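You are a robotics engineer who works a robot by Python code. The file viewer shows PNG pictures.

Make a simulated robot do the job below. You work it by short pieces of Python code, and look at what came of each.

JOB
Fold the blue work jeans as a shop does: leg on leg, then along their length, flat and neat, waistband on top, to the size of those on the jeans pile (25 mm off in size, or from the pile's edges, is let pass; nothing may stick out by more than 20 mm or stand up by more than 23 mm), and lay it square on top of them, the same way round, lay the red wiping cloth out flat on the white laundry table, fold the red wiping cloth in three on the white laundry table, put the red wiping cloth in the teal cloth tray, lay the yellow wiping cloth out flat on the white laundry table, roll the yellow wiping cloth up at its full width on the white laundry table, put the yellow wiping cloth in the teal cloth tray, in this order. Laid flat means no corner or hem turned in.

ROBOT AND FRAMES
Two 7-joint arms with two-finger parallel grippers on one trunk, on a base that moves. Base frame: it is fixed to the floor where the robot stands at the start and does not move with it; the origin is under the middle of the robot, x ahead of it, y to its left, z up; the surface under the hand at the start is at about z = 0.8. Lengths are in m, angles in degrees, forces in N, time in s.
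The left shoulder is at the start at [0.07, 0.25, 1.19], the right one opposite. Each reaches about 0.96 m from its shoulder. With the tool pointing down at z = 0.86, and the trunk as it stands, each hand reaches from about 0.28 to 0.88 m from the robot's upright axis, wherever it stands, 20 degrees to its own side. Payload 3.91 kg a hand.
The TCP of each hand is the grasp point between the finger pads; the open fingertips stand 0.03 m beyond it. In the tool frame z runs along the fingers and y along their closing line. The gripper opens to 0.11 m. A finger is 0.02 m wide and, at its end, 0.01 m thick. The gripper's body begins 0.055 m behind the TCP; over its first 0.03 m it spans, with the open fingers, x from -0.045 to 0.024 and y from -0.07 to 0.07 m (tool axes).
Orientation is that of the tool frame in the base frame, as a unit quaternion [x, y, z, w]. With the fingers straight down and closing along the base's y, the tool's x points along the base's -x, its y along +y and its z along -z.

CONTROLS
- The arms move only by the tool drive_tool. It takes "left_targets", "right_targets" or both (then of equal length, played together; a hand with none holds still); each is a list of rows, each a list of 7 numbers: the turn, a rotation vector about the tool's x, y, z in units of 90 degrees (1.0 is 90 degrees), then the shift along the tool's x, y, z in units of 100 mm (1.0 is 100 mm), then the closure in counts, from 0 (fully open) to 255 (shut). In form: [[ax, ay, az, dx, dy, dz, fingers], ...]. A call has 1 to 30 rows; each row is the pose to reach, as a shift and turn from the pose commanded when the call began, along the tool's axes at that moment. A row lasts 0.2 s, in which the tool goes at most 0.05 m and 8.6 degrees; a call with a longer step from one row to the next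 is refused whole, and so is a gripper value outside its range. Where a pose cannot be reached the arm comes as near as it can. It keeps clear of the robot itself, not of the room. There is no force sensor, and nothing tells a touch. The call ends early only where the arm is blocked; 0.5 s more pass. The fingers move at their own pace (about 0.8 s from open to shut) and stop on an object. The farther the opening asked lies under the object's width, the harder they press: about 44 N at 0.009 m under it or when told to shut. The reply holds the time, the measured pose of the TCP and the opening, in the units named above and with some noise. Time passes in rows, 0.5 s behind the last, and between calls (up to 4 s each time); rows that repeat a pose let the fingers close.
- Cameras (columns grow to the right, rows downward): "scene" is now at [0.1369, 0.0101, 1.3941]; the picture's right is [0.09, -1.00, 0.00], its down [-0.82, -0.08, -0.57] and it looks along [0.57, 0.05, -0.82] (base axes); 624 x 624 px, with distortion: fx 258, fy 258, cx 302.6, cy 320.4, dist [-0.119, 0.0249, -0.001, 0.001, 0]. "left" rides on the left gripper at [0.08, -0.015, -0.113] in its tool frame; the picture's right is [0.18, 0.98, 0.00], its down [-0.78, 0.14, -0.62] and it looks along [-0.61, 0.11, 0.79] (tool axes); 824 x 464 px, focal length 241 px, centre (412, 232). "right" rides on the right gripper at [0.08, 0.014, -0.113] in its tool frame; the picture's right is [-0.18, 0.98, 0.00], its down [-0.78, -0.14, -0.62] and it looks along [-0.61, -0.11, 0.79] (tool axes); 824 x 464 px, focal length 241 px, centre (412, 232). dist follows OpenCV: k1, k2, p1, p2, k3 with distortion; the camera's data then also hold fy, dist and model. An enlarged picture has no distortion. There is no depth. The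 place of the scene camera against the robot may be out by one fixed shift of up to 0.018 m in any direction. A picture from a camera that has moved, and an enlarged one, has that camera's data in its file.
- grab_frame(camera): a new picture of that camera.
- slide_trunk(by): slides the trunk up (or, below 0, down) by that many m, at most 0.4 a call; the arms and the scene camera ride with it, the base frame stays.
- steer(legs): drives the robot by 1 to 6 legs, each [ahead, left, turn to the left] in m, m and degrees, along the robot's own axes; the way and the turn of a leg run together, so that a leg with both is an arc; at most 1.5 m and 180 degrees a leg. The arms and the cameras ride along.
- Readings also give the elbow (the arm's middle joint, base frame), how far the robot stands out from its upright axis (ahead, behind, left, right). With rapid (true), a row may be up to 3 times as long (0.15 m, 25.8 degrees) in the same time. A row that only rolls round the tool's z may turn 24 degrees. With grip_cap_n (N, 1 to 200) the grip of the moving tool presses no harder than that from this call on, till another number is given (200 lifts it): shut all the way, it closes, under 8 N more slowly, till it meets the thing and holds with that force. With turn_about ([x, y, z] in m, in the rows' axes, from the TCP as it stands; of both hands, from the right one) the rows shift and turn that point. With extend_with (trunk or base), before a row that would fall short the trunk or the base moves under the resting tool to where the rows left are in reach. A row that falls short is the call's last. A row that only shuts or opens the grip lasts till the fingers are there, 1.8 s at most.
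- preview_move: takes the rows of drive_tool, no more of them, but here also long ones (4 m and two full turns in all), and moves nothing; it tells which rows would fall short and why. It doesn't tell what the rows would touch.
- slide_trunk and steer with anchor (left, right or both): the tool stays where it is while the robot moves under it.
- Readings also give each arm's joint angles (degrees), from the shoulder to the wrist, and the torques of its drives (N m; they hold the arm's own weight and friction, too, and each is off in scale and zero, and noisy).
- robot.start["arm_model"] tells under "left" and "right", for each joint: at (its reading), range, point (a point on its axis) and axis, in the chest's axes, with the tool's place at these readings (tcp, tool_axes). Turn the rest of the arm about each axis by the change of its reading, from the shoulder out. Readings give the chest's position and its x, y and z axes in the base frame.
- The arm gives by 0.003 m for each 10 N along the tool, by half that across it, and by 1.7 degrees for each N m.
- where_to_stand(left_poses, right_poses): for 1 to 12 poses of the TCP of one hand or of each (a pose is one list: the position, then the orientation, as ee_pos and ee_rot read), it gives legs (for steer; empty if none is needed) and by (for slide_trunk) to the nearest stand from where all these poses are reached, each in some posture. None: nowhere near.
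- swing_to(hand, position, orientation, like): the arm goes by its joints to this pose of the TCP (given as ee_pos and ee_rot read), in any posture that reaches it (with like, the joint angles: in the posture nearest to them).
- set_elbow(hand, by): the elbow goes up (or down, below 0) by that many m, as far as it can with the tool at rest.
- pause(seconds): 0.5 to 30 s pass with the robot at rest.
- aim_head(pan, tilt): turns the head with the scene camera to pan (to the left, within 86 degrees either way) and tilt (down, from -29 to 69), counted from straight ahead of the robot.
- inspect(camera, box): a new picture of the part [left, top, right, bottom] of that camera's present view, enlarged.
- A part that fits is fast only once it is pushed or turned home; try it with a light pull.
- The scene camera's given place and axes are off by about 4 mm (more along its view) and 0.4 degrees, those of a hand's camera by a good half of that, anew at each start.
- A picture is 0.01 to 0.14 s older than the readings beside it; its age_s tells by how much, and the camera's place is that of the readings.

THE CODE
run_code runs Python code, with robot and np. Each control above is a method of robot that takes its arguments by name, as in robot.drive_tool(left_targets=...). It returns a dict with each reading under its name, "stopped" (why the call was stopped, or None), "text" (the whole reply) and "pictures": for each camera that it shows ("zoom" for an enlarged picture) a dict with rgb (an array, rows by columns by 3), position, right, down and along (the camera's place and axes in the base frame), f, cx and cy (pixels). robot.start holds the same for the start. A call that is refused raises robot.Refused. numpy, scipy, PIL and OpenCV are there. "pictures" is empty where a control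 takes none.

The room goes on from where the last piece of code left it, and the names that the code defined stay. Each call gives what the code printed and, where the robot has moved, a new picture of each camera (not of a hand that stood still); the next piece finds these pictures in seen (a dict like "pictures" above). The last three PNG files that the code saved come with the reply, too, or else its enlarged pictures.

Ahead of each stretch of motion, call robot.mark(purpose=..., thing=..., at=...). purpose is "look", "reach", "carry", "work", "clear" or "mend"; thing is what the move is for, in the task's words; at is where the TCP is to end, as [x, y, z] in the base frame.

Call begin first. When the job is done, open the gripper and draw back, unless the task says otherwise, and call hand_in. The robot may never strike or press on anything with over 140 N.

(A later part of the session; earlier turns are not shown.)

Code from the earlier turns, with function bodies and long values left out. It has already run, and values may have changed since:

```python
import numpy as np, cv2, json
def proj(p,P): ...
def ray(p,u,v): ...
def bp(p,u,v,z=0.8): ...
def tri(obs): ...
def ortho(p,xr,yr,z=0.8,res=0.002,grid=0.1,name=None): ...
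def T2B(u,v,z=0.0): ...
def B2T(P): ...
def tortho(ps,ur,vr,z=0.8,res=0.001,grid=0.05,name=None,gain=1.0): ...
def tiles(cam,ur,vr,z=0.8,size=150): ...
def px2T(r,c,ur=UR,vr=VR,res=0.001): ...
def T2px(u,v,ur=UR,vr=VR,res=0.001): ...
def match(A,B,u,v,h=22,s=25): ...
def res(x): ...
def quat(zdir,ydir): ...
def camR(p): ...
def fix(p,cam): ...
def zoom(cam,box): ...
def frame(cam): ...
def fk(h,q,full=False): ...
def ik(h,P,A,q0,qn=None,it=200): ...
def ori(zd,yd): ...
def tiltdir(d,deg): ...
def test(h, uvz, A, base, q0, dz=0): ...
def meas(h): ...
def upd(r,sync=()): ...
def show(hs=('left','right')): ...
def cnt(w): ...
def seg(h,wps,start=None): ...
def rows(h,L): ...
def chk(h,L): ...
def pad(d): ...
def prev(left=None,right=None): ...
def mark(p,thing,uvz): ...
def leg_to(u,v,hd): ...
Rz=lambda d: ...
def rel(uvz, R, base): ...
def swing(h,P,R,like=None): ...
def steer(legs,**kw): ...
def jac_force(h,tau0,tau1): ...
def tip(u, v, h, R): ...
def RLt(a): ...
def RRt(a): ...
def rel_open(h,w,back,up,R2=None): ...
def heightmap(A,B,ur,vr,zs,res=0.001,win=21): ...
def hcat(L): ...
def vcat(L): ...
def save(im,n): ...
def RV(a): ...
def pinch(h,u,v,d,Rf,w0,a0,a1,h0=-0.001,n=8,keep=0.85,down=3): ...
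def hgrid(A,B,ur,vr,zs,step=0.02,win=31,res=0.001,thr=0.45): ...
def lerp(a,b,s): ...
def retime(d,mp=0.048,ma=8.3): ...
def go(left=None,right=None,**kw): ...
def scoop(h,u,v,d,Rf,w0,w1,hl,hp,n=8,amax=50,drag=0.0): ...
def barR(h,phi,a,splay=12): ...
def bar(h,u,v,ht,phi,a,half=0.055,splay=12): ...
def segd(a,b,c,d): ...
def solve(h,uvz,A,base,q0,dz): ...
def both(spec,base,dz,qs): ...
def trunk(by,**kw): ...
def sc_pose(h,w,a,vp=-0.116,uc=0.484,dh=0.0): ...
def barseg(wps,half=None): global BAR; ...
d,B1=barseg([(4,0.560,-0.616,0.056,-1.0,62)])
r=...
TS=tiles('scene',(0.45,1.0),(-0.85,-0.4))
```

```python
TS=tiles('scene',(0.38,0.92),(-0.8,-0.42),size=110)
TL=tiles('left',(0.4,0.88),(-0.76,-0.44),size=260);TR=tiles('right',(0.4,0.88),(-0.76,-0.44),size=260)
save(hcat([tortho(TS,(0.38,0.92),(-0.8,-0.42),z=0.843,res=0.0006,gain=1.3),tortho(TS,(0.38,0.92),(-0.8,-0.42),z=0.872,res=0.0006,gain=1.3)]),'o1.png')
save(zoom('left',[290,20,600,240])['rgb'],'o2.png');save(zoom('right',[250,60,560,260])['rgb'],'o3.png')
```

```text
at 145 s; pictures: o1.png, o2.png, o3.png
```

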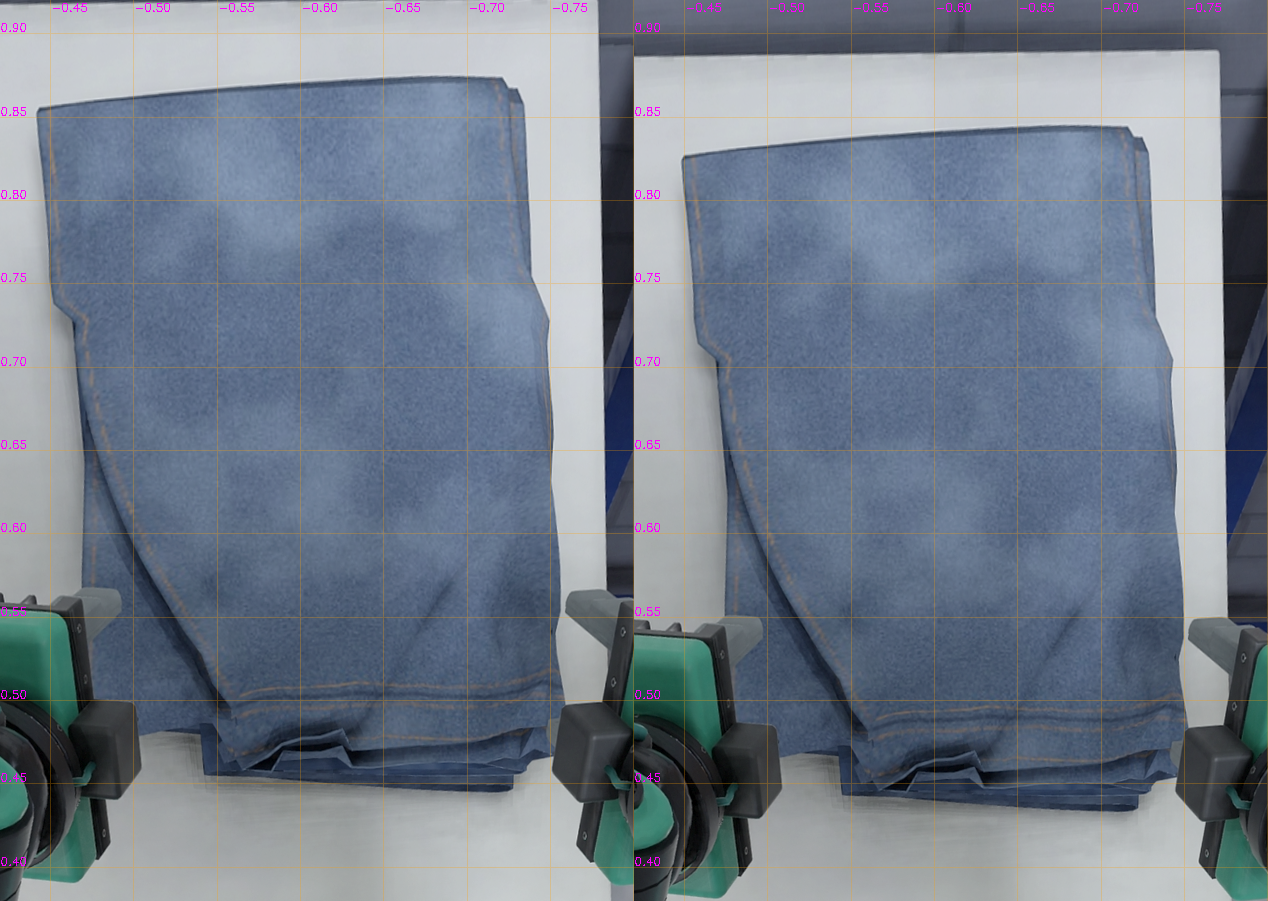

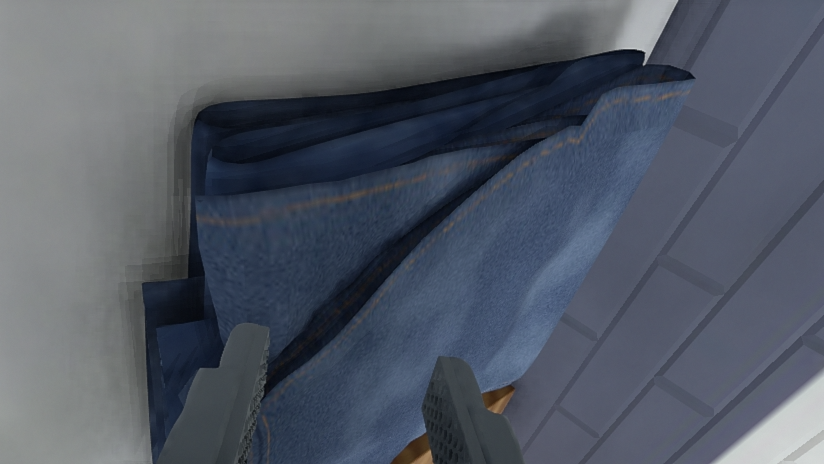

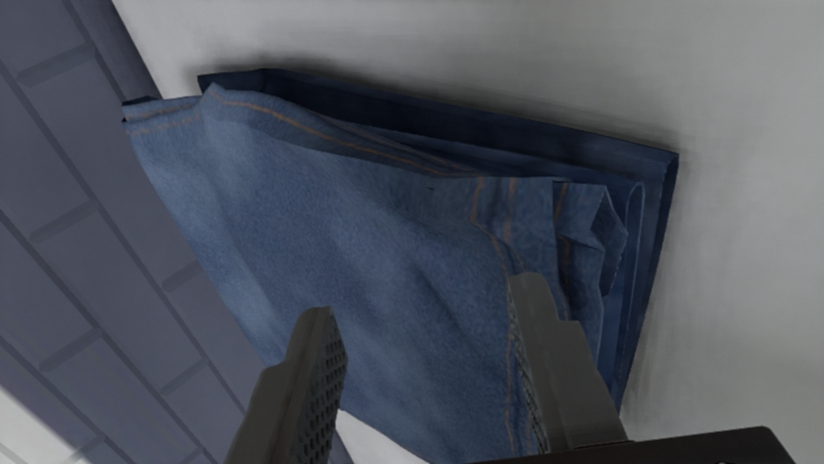

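```python
mark('mend','jeans pile',(0.49,-0.55,0.84))
d={}
for h,s in(('left',1),('right',-1)):
    d[h]=seg(h,[(4,*bar(h,0.435,-0.612,0.075,0,45,half=0.075),0.01),(3,*bar(h,0.435,-0.612,0.022,0,45,half=0.058),0.0),(2,*bar(h,0.452,-0.612,0.022,0,45,half=0.058),0.0),(6,*bar(h,0.502,-0.612,0.022,0,45,half=0.058),0.0)])
r=prev(**d)
if 'every row' in r['text']: r=go(**d)
TS=tiles('scene',(0.45,0.95),(-0.8,-0.42),size=130)
save(tortho(TS,(0.42,0.95),(-0.8,-0.42),z=0.872,res=0.0006,gain=1.3),'o1.png')
```

```text
{'left': (np.float64(0.0251), 0), 'right': (np.float64(0.0262), np.float64(0.0))} 15
every row is in reach
t 148.7 stopped None base [-0.0552, -0.5923, -8.2] chest z 1.3379
left uvz [ 0.4786 -0.5498  0.842 ] err mm [-2.6 -2.1 -1.7] rot err 0.4 w 0.0 q [56.7, 27.8, -116.2, 110.7, -5.8, -70.1, 24.5] tau [19.73, 3.31, 8.39, 4.41, -1.39, -0.74, 0.05]
right uvz [ 0.4805 -0.6771  0.8433] err mm [-0.8 -0.9 -0.4] rot err 0.2 w 0.0 q [60.2, 30.5, -120.5, 112.1, -7.3, -67.5, 27.9] tau [18.45, 3.65, 7.1, 4.18, -1.5, -0.95, -0.22]
at 149 s; pictures: scene, right, left, o1.png
```

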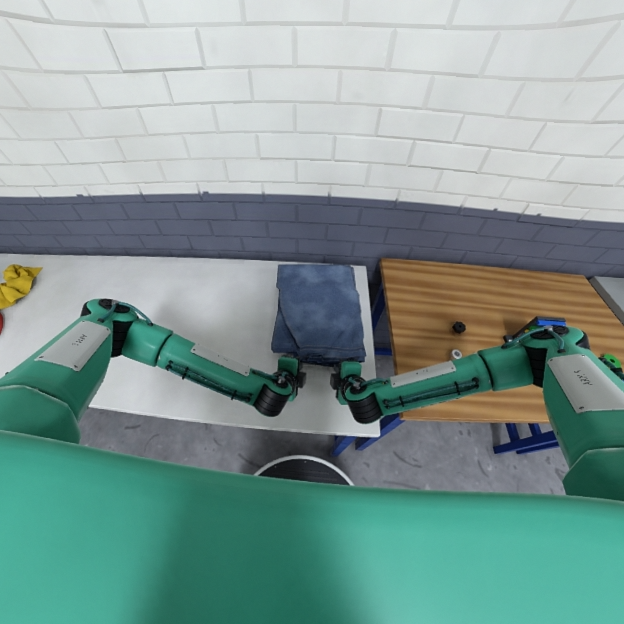

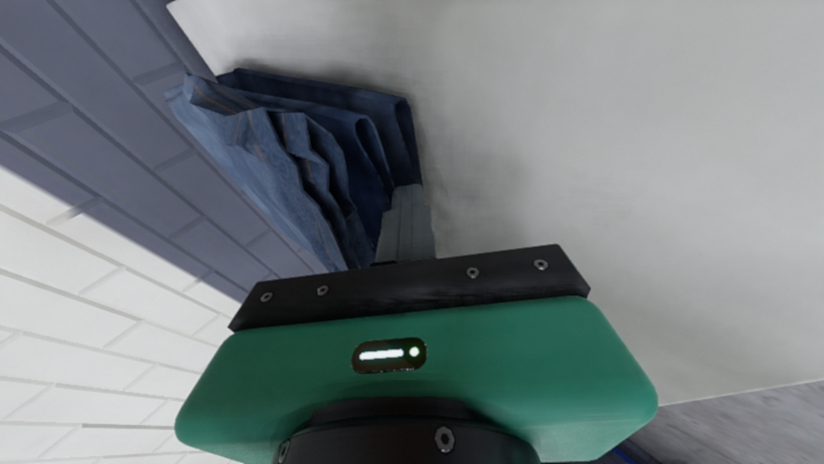

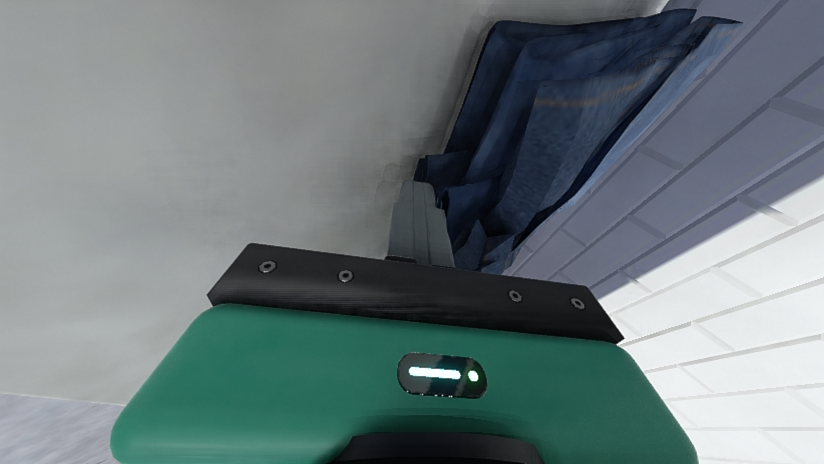

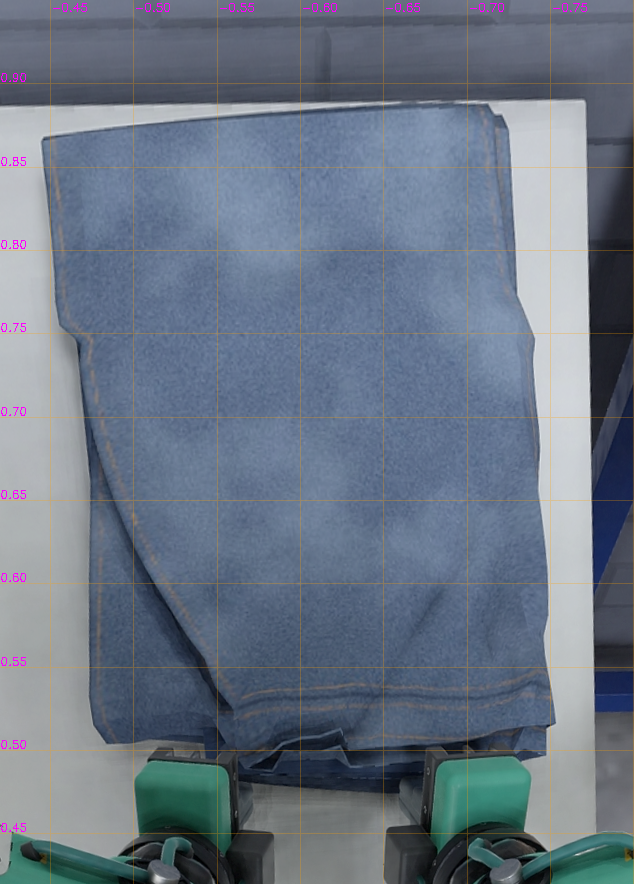

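```python
d={}
for h,s in(('left',1),('right',-1)):
    d[h]=seg(h,[(3,*bar(h,0.520,-0.612,0.022,0,45,half=0.058),0.0),(1,None,None,None),(2,*bar(h,0.485,-0.612,0.03,0,42,half=0.06),0.0),(4,*bar(h,0.485,-0.612,0.14,0,22,half=0.09),0.0),(4,*bar(h,0.56,-0.605,0.21,0,5,half=0.10),0.0)])
r=prev(**d)
mark('mend','jeans pile',(0.50,-0.55,0.84))
if 'every row' in r['text']: r=go(**d)
TS=tiles('scene',(0.45,0.95),(-0.8,-0.42),size=110)
TL=tiles('left',(0.48,0.92),(-0.76,-0.44),z=0.87,size=260);TR=tiles('right',(0.48,0.92),(-0.76,-0.44),z=0.87,size=260)
save(hcat([tortho(T,(0.45,0.95),(-0.8,-0.42),z=0.872,res=0.0008,gain=1.3) for T in(TL,TS,TR)]),'o1.png')
```

```text
{'left': (np.float64(0.0373), np.float64(5.0)), 'right': (np.float64(0.0374), np.float64(5.0))} 14
every row is in reach
t 152.0 stopped None base [-0.0552, -0.5923, -8.2] chest z 1.3381
left uvz [ 0.5558 -0.5005  1.0394] err mm [-1.7 -1.7 -0.8] rot err 0.4 w 0.0 q [86.1, 38.1, -102.6, 111.3, 79.6, -64.1, -15.1] tau [23.02, 1.81, 9.29, 1.56, -0.26, 0.28, 0.09]
right uvz [ 0.5581 -0.7108  1.0398] err mm [ 0.7  0.4 -0.4] rot err 0.2 w 0.0 q [93.7, 37.6, -112.2, 111.0, 83.9, -57.3, -16.6] tau [22.22, 0.48, 8.33, -0.85, -0.39, -0.09, -0.04]
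at 152 s; pictures: scene, right, left, o1.png
```

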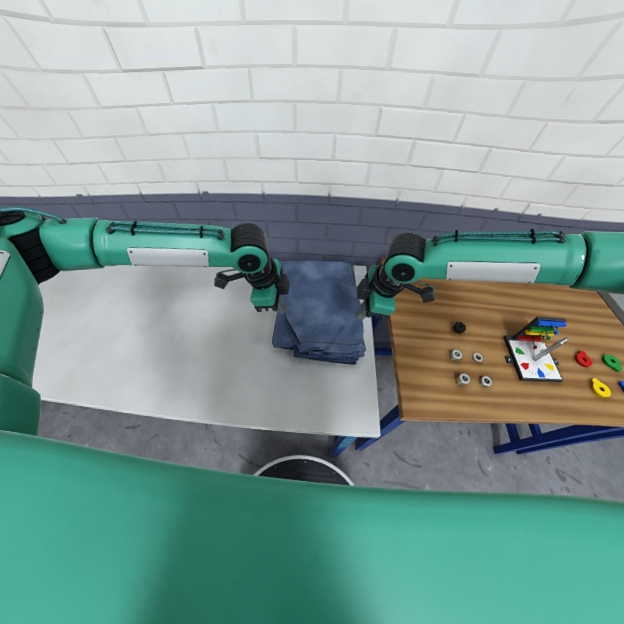

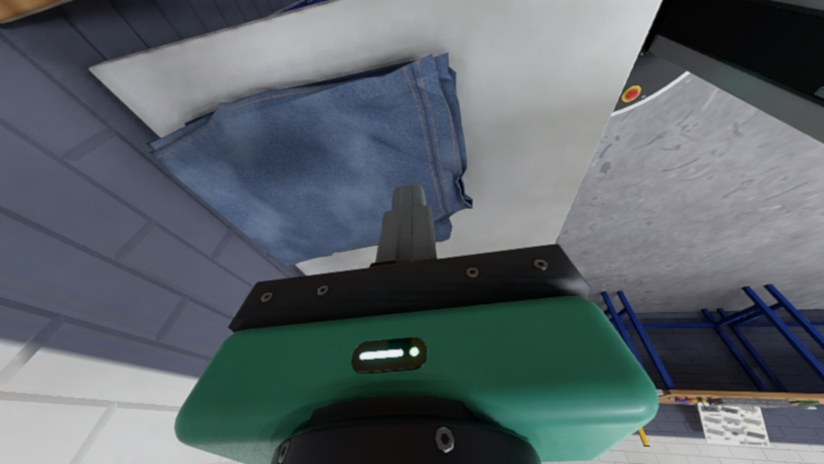

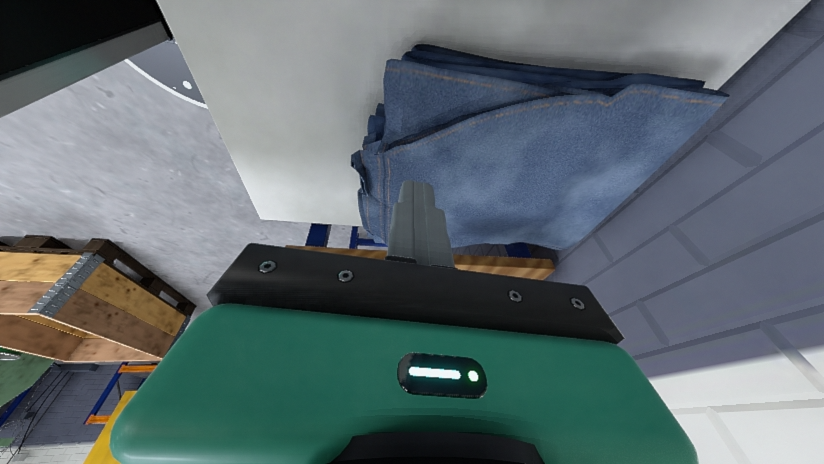

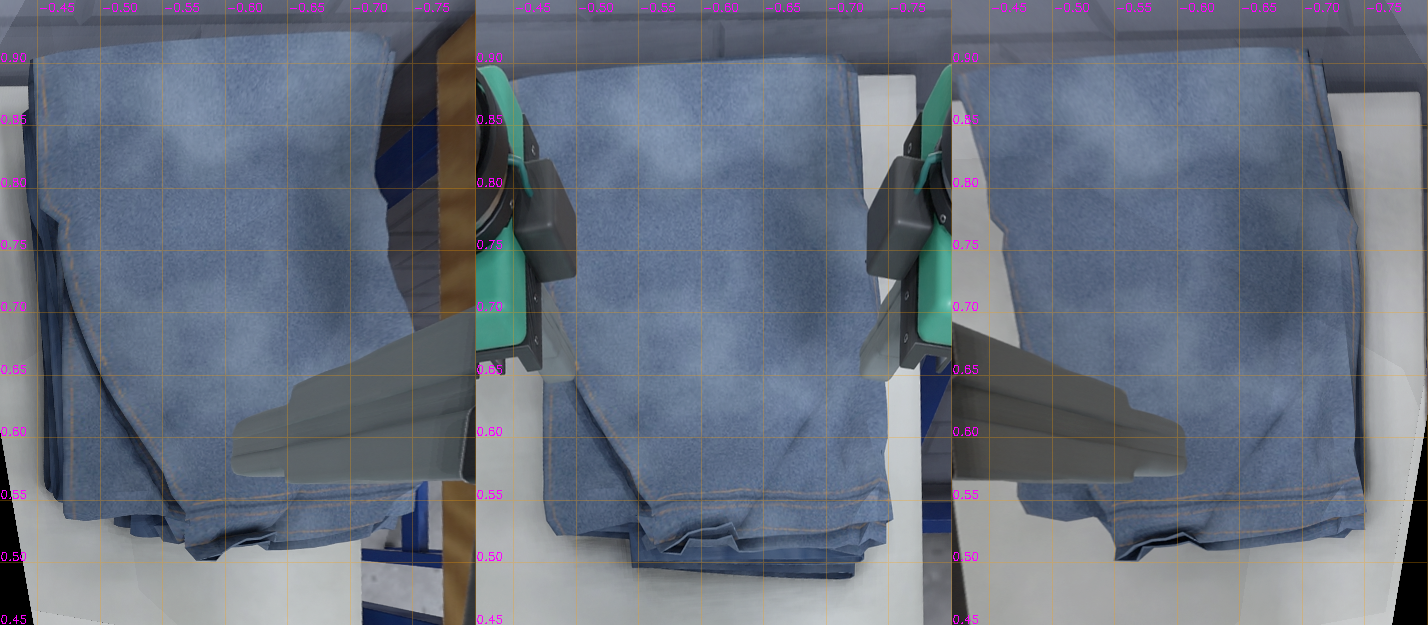

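```python
def heightmap(A,B,ur,vr,zs,res=0.001,win=21,s1=0.8,s2=5):
    sc=[]
    f=lambda I: cv2.GaussianBlur(I,(0,0),s1)-cv2.GaussianBlur(I,(0,0),s2)
    bx=lambda I: cv2.blur(I,(win,win))
    for z in zs:
        a=f(tortho(A,ur,vr,z=z,res=res,grid=0).astype(np.float32).mean(2));b=f(tortho(B,ur,vr,z=z,res=res,grid=0).astype(np.float32).mean(2))
        sc.append(bx(a*b)/np.sqrt(bx(a*a)*bx(b*b)+1e-4))
    sc=np.array(sc);return np.array(zs)[sc.argmax(0)],sc.max(0)
zs=np.arange(0.835,0.91,0.001)
hgrid(TL,TR,(0.50,0.92),(-0.76,-0.44),zs,win=21,thr=0.3)
hgrid(TS,TR,(0.50,0.92),(-0.76,-0.44),zs,win=21,thr=0.3)
save(zoom('left',[320,100,440,240])['rgb'],'o2.png');save(zoom('right',[380,40,520,240])['rgb'],'o3.png');save(zoom('scene',[268,300,372,380])['rgb'],'o1.png')
```

```text
u\v  -0.45 -0.47 -0.49 -0.51 -0.53 -0.55 -0.57 -0.59 -0.61 -0.63 -0.65 -0.67 -0.69 -0.71 -0.73 -0.75
0.91   106     .    48    82    61    83    84   100   100   108    73    72    98   109    63    86
0.89    40    41    47    90    90    48    98   109    75    62     .    60     .     .   100   107
0.87    85    56   103   103   100   101    76     .     .     .    92    93    98    55   103    99
0.85    72    87   107     .   108    92     .    52     .   105   106   105    84    81    77     .
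0.83    69     .     .    73     .    93     .    54    65    71   109    36    73    49    98    92
0.81   107    38     .     .    82    79    84    54     .     .    87    45    93    69    67    92
0.79   106     .     .     .   109     .     .    48     .     .     .    97    90    98    91    42
0.77   105    70    97     .     .     .     .     .    68     .     .    75    91    89    65   109
0.75    62    71    81   102     .    38    38     .    99     .     .     .    62   105    71   106
0.73    60   109    39     .     .    84    83     .    56    84     .    96     .    93     .   104
0.71    59   109   103   101     .     .     .    99    81     .     .    91    71    96    77   103
0.69    57    75    75   108    76    94    66    96     .     .     .    78    75    38    80   103
0.67    94   106    77    67    49    84    89    81    81     .    68     .     .   109    89     .
0.65    94    98    67    89    37     .   108    82     .     .     .    47     .    34    72   106
0.63     .     .     .     .    63     .    80    74    87    95     .    44    88     .     .     .
0.61   101   101     .     .    50     .    45    44     .    78   105    37   106     .     .     .
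0.59   101    91   106    55    50    34     .     .     .     .     .    66    89   107    88   100
0.57    98    61   106    59     .    62     .    95    98    76     .     .    60     .     .    98
0.55    62    65    68    50     .    86    86    77    84    84    83    70    66    73    80    74
0.53    43    58    56    52     .     .    58    87    91    82    84    80    77    53    55    71
0.51    60     .    43    51    65   103    85    85    86    79    80    77    73    68   102    89
u\v  -0.45 -0.47 -0.49 -0.51 -0.53 -0.55 -0.57 -0.59 -0.61 -0.63 -0.65 -0.67 -0.69 -0.71 -0.73 -0.75
0.91    75    87    87    88    53    76    77   106    60    93    80    61    94    68    79    71
0.89    46   100    85    92     .    89    90    91    92    92    93    98    98    67    85    41
0.87    90    89    90    91    91    91    92    93    93    93    94    92    94    45    97    63
0.85   103    85    90    90    90    89    88    87    87    87    84    85    89    81    77    83
0.83    42    88    86    86    86    85    83    82    80    80    78    76    79    76    62    98
0.81    86    84    86    86    86    84    82    81    81    83    80    77    79    72    56     .
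0.79    94    85    65    88    89    87    85    84    85    89    92    76    78    55    53     .
0.77    61     .   100     .    90    90    86   103    86    86     .   108    83    48    52    58
0.75    68    69   100   101    88   107    85     .     .    75     .     .    74    79    49    65
0.73    66    66    96    94     .     .     .     .     .    84     .    55    57     .    52    51
0.71    63    63     .    83     .    84    84    85     .    86     .     .    64     .    77     .
0.69    59    61   107    83    83    83    55    74    75     .     .    66    76     .    36    53
0.67    57   109     .    36    48    83    79    82    83    50     .     .    84     .    36     .
0.65    36   109    34     .    79    66    40    82   101    83    84    60     .    77    80   109
0.63     .     .    94     .     .     .   109    70     .     .    38   108    78    75     .    70
0.61    96     .     .     .     .   104     .   109    82    72   101    81    85    77    44    70
0.59   108    89   106    53    39    84     .     .     .     .     .    87    89    73    59    62
0.57     .     .    77     .     .     .     .     .     .     .    93    92     .     .     .    62
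0.55    64    70    38    37    44    86    78    82    81    78    75    71    66    63     .    68
0.53    44     .    49   104   109    85    44    83    80     .    73    71    67    61     .    66
0.51    73   104    37    46    91    41    38    35    38    34    75    76    74    73     .    41
at 152 s; pictures: o2.png, o3.png, o1.png
```

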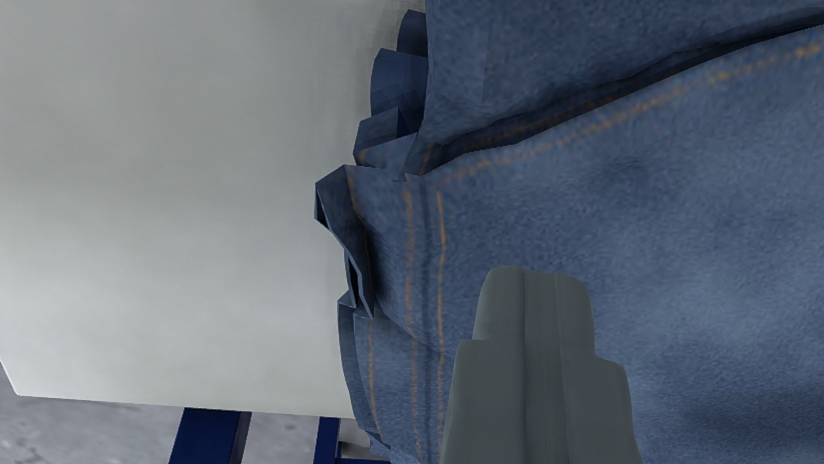

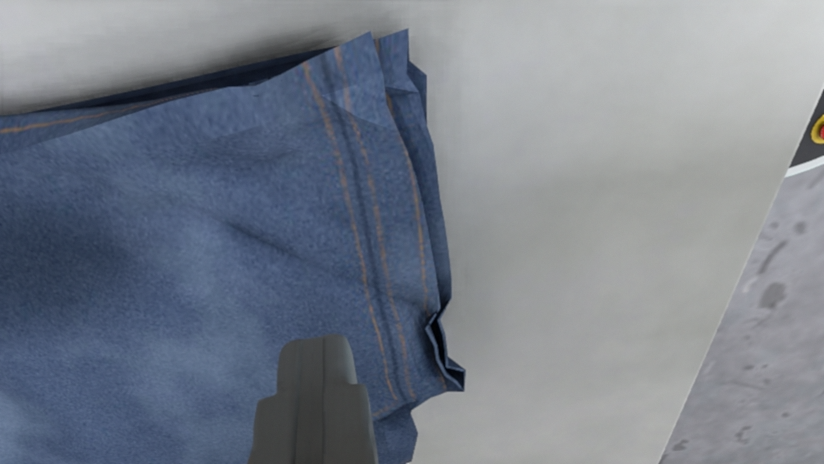

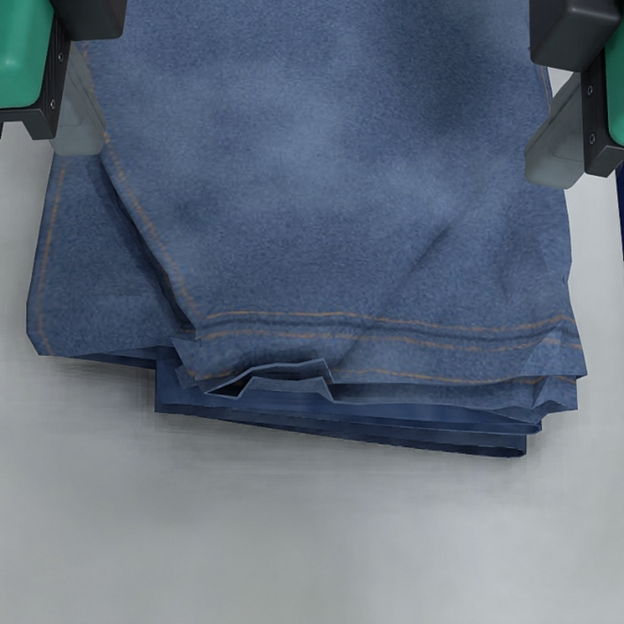

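```python
mark('work','blue work jeans',(0.53,-0.597,0.905))
L=seg('left',[(5,tip(0.548,-0.597,0.11,RLt(0)),RLt(0),0.0),(3,tip(0.546,-0.597,0.073,RLt(0)),None,0.0)])
for s in np.linspace(0,1,7)[1:]:
    w=0.046*s;a=10*s;Rm=RLt(a)
    L.append((T2B(*tip(0.546-w/2*np.cos(np.radians(a)),-0.597,0.073-w/2*np.sin(np.radians(a)),Rm)),Rm,w))
L+=seg('left',[(1,None,None,None),(4,tip(0.515,-0.56,0.16,RLt(10)),RLt(10),0.05)],start=L[-1])
R=seg('right',[(6,(0.52,-0.80,1.04),RRt(5),0.0)])
r=prev(left=L,right=R)
if 'every row' in r['text']: r=go(left=L,right=R)
save(zoom('left',[280,100,520,260])['rgb'],'o2.png');save(zoom('right',[380,100,560,260])['rgb'],'o3.png');save(zoom('scene',[268,300,372,380])['rgb'],'o1.png')
```

```text
{'left': (np.float64(0.0404), np.float64(2.6)), 'right': (np.float64(0.0161), np.float64(2.0))} 19
every row is in reach
t 156.8 stopped None base [-0.0552, -0.5923, -8.2] chest z 1.34
left uvz [ 0.5082 -0.5628  0.9904] err mm [-1.6 -2.8 -0.1] rot err 0.2 w 0.0504 q [85.4, 22.7, -110.5, 112.1, 66.5, -72.1, 6.0] tau [22.08, 0.04, 8.72, 1.37, -0.39, 0.11, 0.02]
right uvz [ 0.5206 -0.8021  1.0396] err mm [ 0.6 -2.1 -0.4] rot err 0.4 w 0.0 q [98.5, 45.4, -118.5, 119.1, 78.6, -66.1, -15.0] tau [19.81, 0.23, 8.4, -1.31, -0.25, -0.24, -0.31]
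at 157 s; pictures: scene, right, left, o2.png, o3.png, o1.png
```

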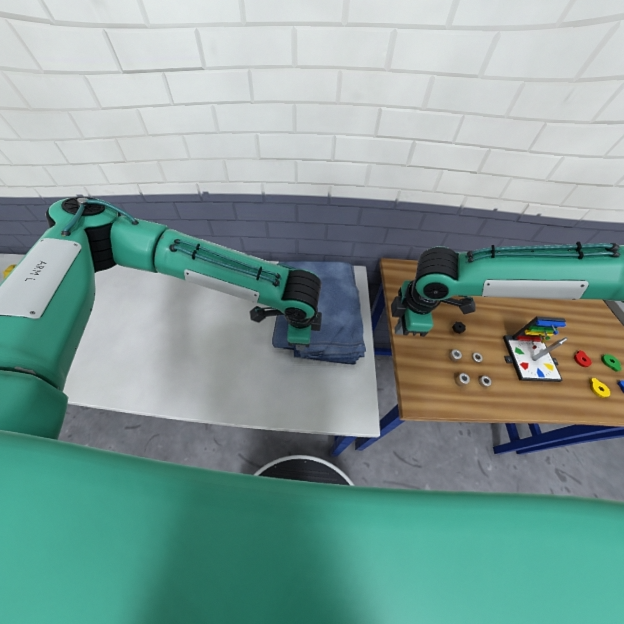

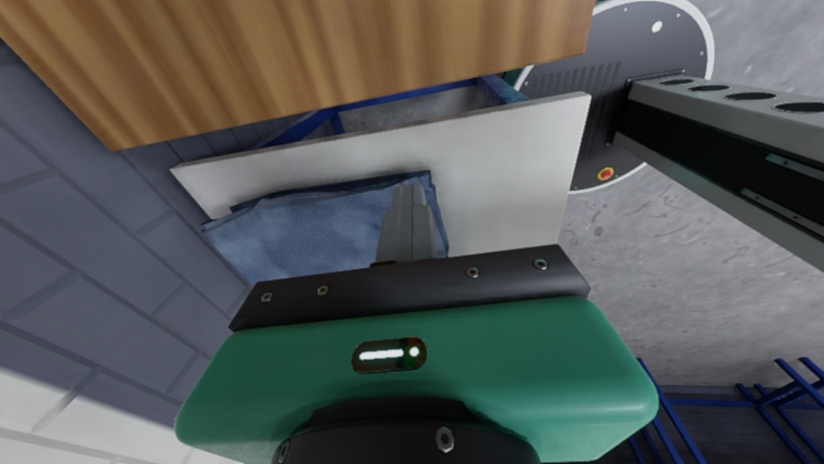

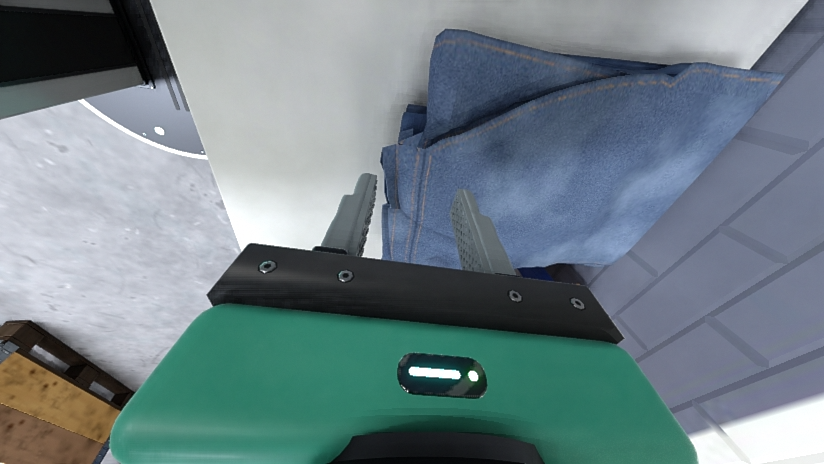

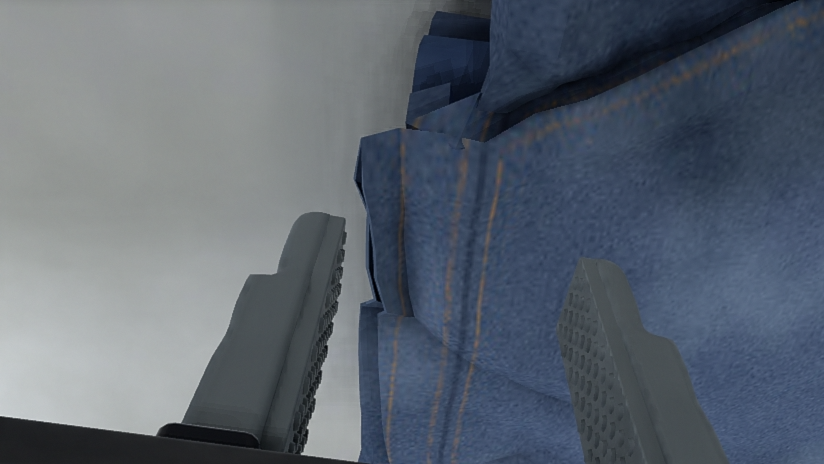

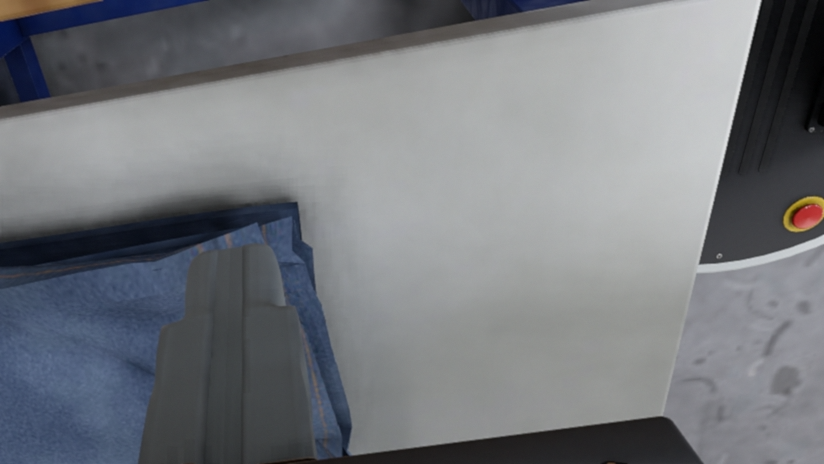

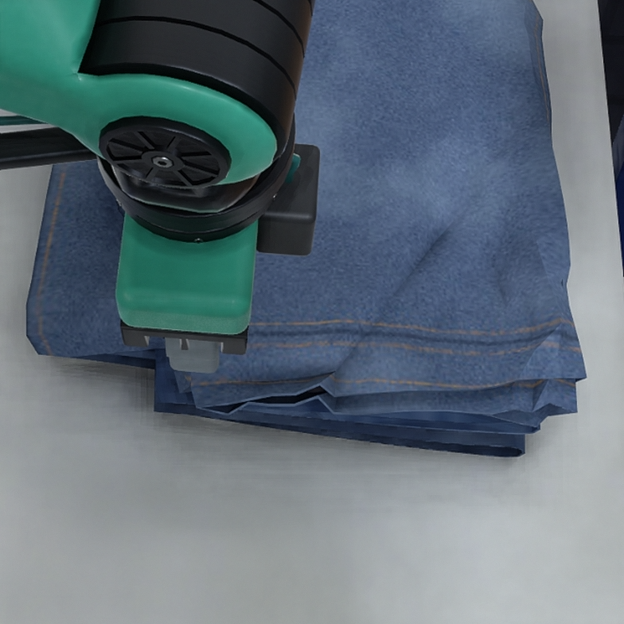

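```python
TL2=tiles('left',(0.48,0.92),(-0.76,-0.44),z=0.87,size=260);TR2=tiles('right',(0.48,0.92),(-0.76,-0.6),z=0.87,size=260)
TS=tiles('scene',(0.45,0.95),(-0.8,-0.42),size=110)
save(vcat([hcat([tortho(T,(0.48,0.62),(-0.78,-0.44),z=z,res=0.0007,gain=1.5) for T in(TL2,TS,TR)]) for z in(0.825,0.845,0.865,0.885)]),'o1.png')
save(vcat([hcat([tortho(T,(0.80,0.94),(-0.78,-0.44),z=z,res=0.0007,gain=1.5) for T in(TL,TS,TR2)]) for z in(0.82,0.845,0.865,0.885)]),'o2.png')
```

```text
at 157 s; pictures: o1.png, o2.png
```

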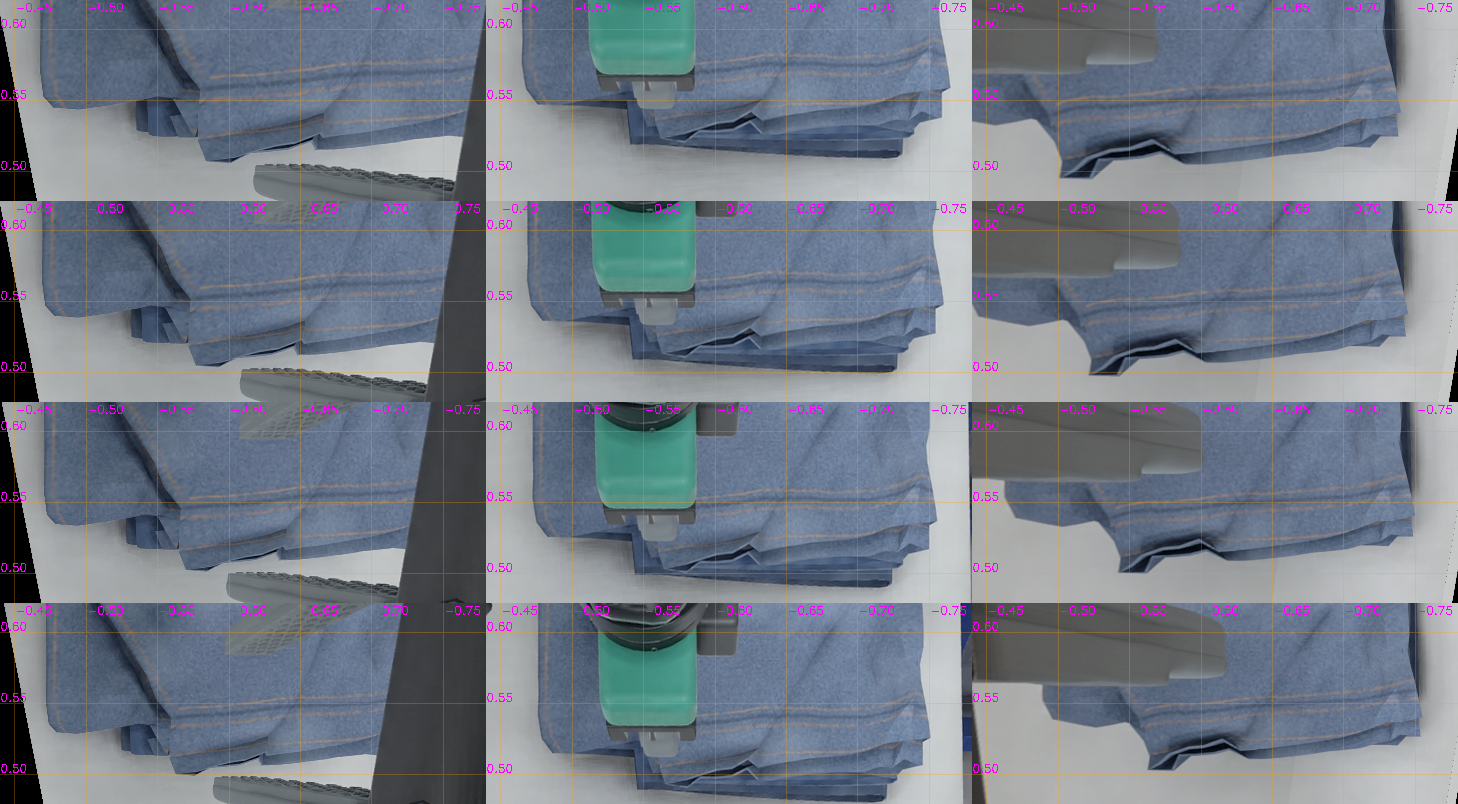

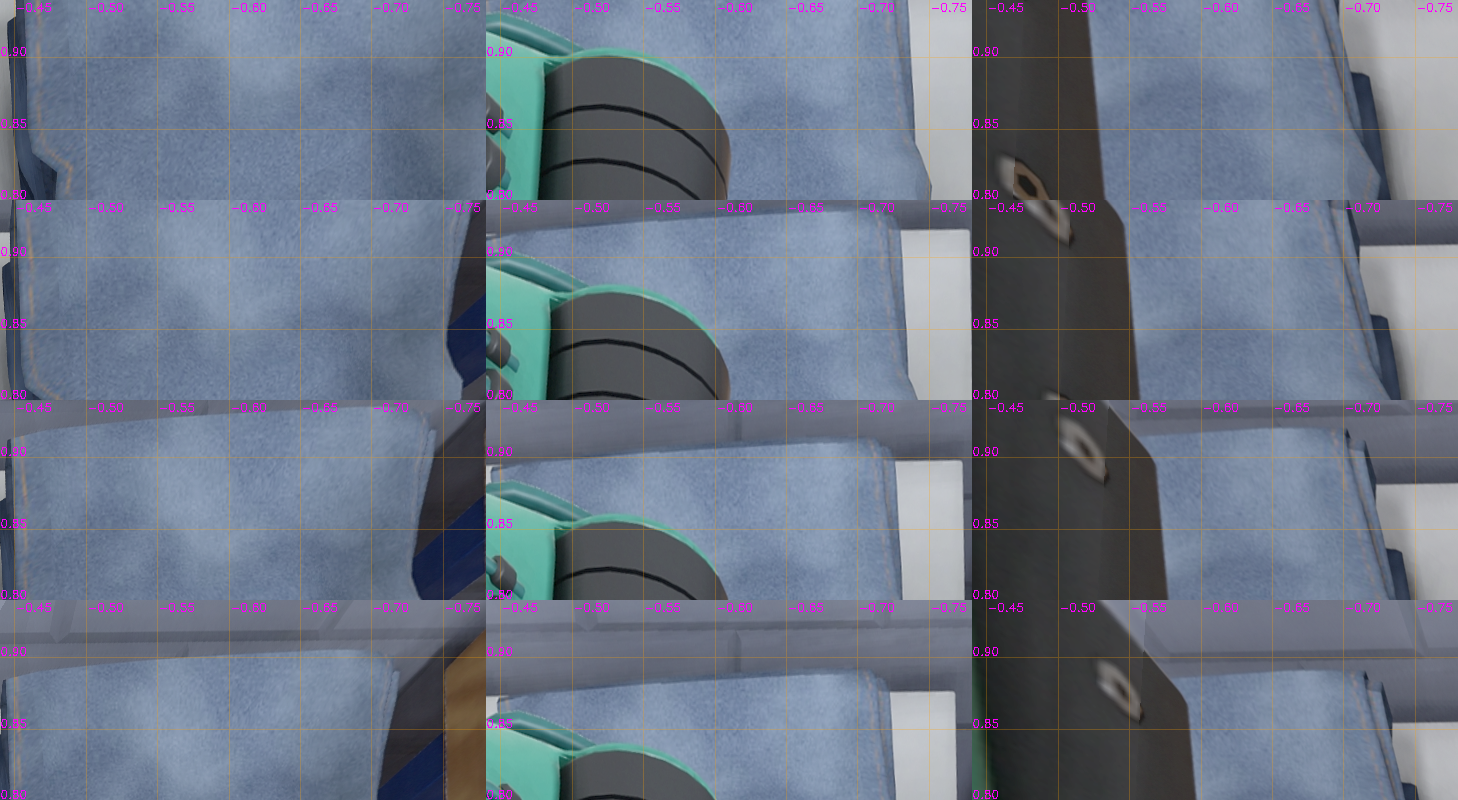

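```python
mark('work','blue work jeans',(0.80,-0.53,0.90))
L=seg('left',[(7,tip(0.785,-0.53,0.125,RLt(25)),RLt(25),0.0),(3,tip(0.795,-0.53,0.078,RLt(25)),None,0.0),(1,None,None,None),(4,tip(0.809,-0.53,0.077,RLt(25)),None,0.0)])
r=prev(left=L)
if 'every row' in r['text']: r=go(left=L)
save(zoom('scene',[268,300,372,380])['rgb'],'o1.png');save(zoom('right',[380,100,560,260])['rgb'],'o3.png')
```

```text
{'left': (np.float64(0.0594), np.float64(2.1))} 15
every row is in reach
t 160.3 stopped None base [-0.0552, -0.5923, -8.2] chest z 1.3398
left uvz [ 0.7946 -0.5318  0.9043] err mm [-1.7 -1.8 -0.9] rot err 0.5 w 0.0 q [76.3, 10.9, -109.3, 57.2, 65.6, -50.3, -27.7] tau [27.7, 0.25, 7.02, -0.08, -0.61, 0.37, 0.08]
at 160 s; pictures: scene, left, o1.png, o3.png
```

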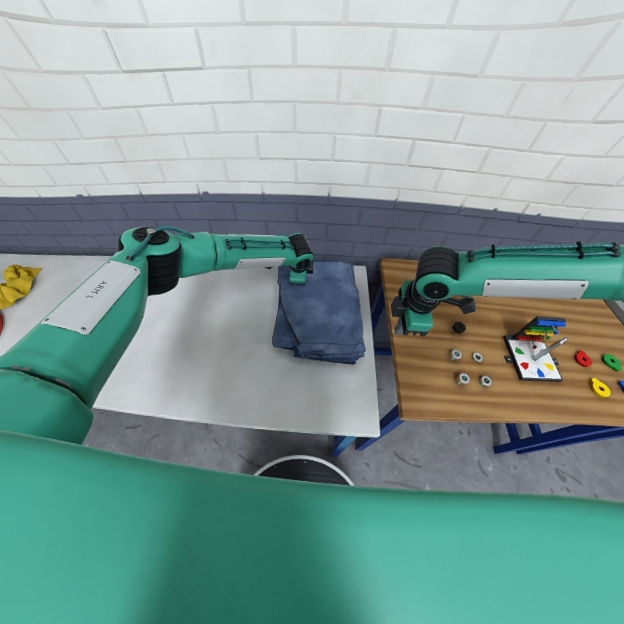

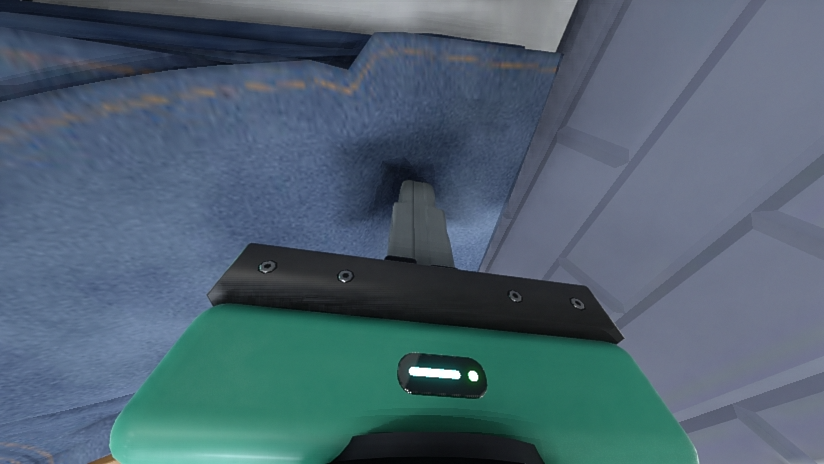

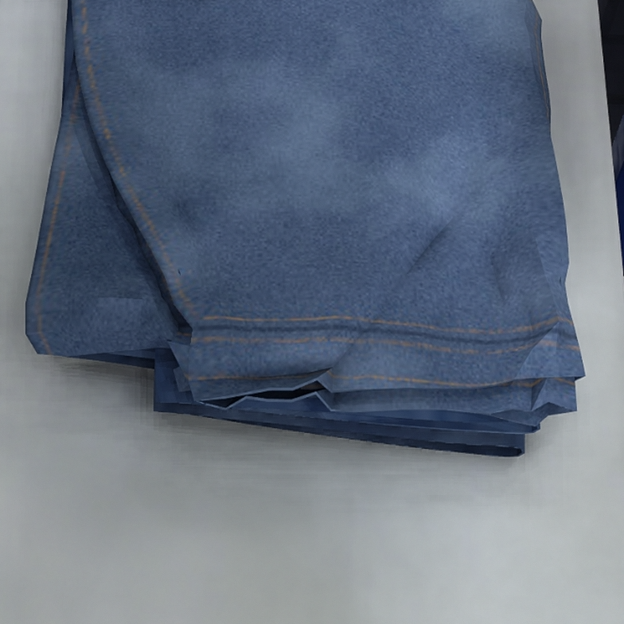

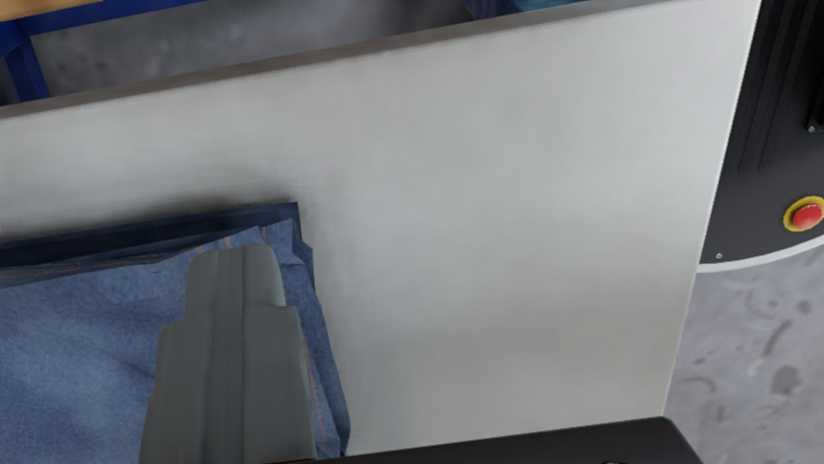

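```python
L=seg('left',[(1,tip(0.809,-0.53,0.072,RLt(25)),None,0.0),(3,tip(0.818,-0.53,0.072,RLt(25)),None,0.0),(1,None,None,None),(3,tip(0.812,-0.528,0.13,RLt(25)),None,0.0),(9,(0.52,-0.36,1.06),RLt(5),0.05)])
r=go(left=L)
mark('clear','blue work jeans',(0.52,-0.36,1.06))
TS=tiles('scene',(0.45,0.95),(-0.8,-0.42),size=110);TL2=tiles('left',(0.48,0.92),(-0.76,-0.44),z=0.87,size=260)
save(zoom('scene',[268,300,372,380])['rgb'],'o1.png')
save(tortho(TS,(0.45,0.95),(-0.8,-0.42),z=0.88,res=0.0006,gain=1.3),'o2.png')
hgrid(TS,TL2,(0.50,0.92),(-0.76,-0.44),zs,win=25,thr=0.3)
```

```text
t 164.9 stopped None base [-0.0552, -0.5923, -8.2] chest z 1.3359
left uvz [ 0.5172 -0.3594  1.0599] err mm [-2.8  0.6 -0.1] rot err 0.4 w 0.0501 q [94.8, 53.8, -110.1, 121.4, 78.6, -72.8, -20.0] tau [18.99, -0.03, 8.65, 0.46, -0.24, 0.14, 0.01]
u\v  -0.45 -0.47 -0.49 -0.51 -0.53 -0.55 -0.57 -0.59 -0.61 -0.63 -0.65 -0.67 -0.69 -0.71 -0.73 -0.75
0.91    45    81     .    80    81   107    57     .    79    83     .     .    43     .    34    34
0.89    67     .     .     .     .     .     .    69     .     .     .     .     .     .    54     .
0.87    41    50     .     .     .     .    86    64     .     .     .     .    72   101     .    41
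0.85    38    46     .     .     .   100    98    99     .     .     .     .    51   107    55    51
0.83    37     .     .     .     .    48     .    89    64    64     .     .     .   105   108    94
0.81    36     .     .     .     .    67     .     .     .    74     .    98     .    96    70     .
0.79    65    35     .    44     .     .     .     .     .     .     .     .     .    93   100     .
0.77     .    38    54     .     .     .     .     .   107     .     .   106     .    95    97    56
0.75    64    37    80     .     .     .     .     .     .    59    55     .     .     .    56    56
0.73    99    77    75     .     .    73     .    47   100     .    57     .     .   107    82    56
0.71    85    78    77     .     .     .    69    79     .     .     .     .     .     .    80    86
0.69    59    56    79     .     .     .     .     .     .    70     .     .    34    99    79   109
0.67     .     .     .     .     .     .    68    65     .    72    64     .     .   100    71   109
0.65   109     .     .     .    34     .   108     .     .    75    54    62    41    39    71   108
0.63    61     .     .    88    83    77     .     .     .     .     .    59     .   101    71   106
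0.61     .     .     .    90    90    77     .     .    65     .     .     .   102   102    94   105
0.59     .    68     .    91    92    87     .     .     .     .     .     .   108   108    92    98
0.57     .    66     .    85    89    88     .     .     .     .     .     .     .    89    91    98
0.55     .    65    62    40    88    88    34     .     .     .     .     .     .    99    87    56
0.53    38    34    39    50    46    86    93    89     .     .     .     .     .     .    85    90
0.51    40    96    69    47    74     .     .     .     .     .     .     .     .     .     .    90
at 165 s; pictures: scene, left, o1.png, o2.png
```

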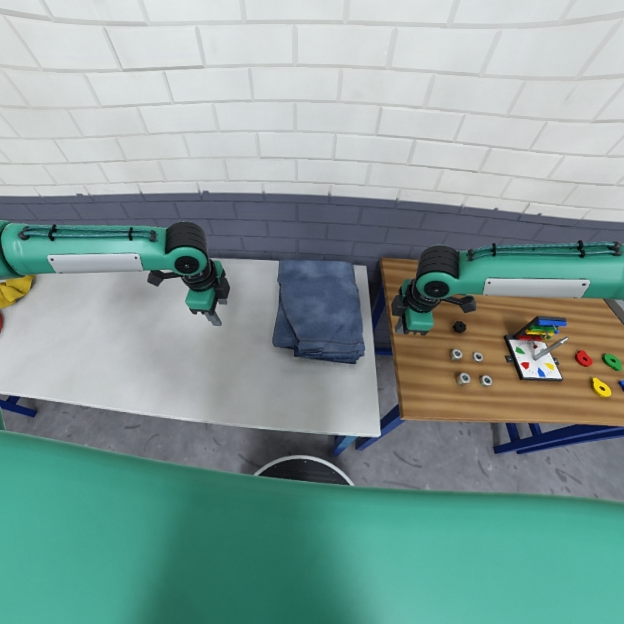

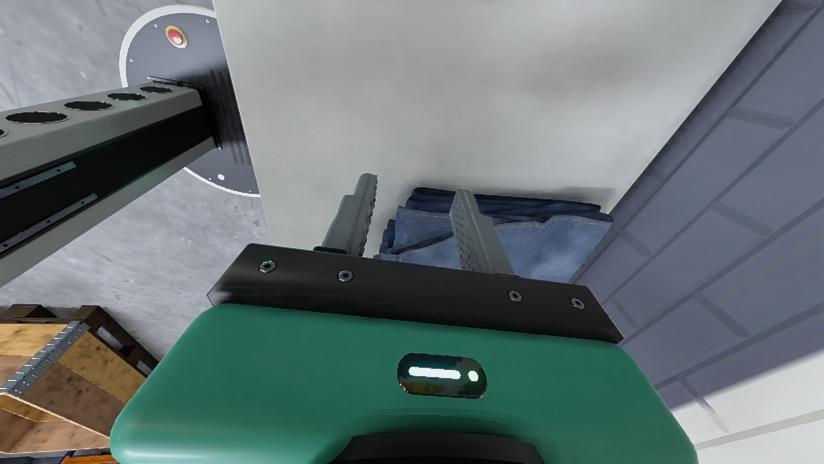

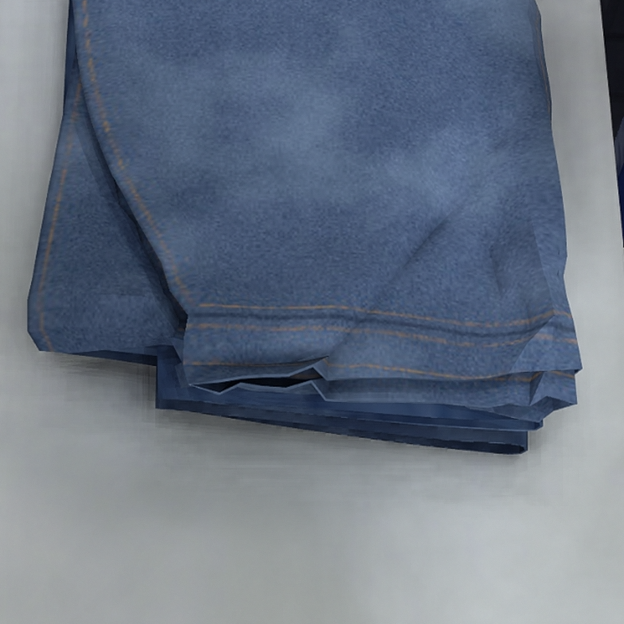

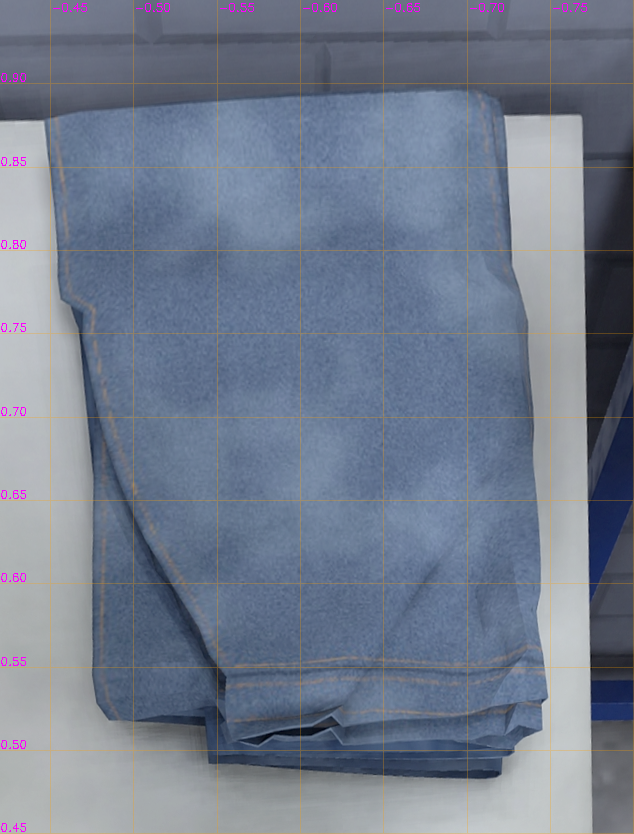

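```python
mark('reach','red wiping cloth',(0.50,0.66,1.06))
steer([leg_to(0.0,0.42,0)])
TS=tiles('scene',(0.3,0.98),(0.5,1.0),size=105);TL=tiles('left',(0.33,0.7),(0.53,0.88),size=260)
save(hcat([tortho(TS,(0.3,0.98),(0.5,1.0),z=0.81,res=0.0007),tortho(TL,(0.3,0.98),(0.5,1.0),z=0.81,res=0.0007)]),'o1.png')
```

```text
t 170.3 stopped None base [0.0452, 0.3705, -6.3] chest z 1.337
left uvz [0.4817 0.6254 1.0607] err mm [0. 0. 0.] rot err 0.0 w 0.0501 q [94.8, 53.7, -110.1, 121.4, 78.7, -72.8, -20.0] tau [19.01, -0.1, 8.6, 0.7, -0.29, 0.06, 0.06]
right uvz [0.4972 0.1847 1.0404] err mm [0. 0. 0.] rot err 0.0 w 0.0 q [98.8, 45.4, -118.3, 119.2, 79.0, -66.3, -15.1] tau [19.76, -0.22, 8.25, -1.17, -0.33, -0.16, -0.2]
at 170 s; pictures: scene, right, left, o1.png
```

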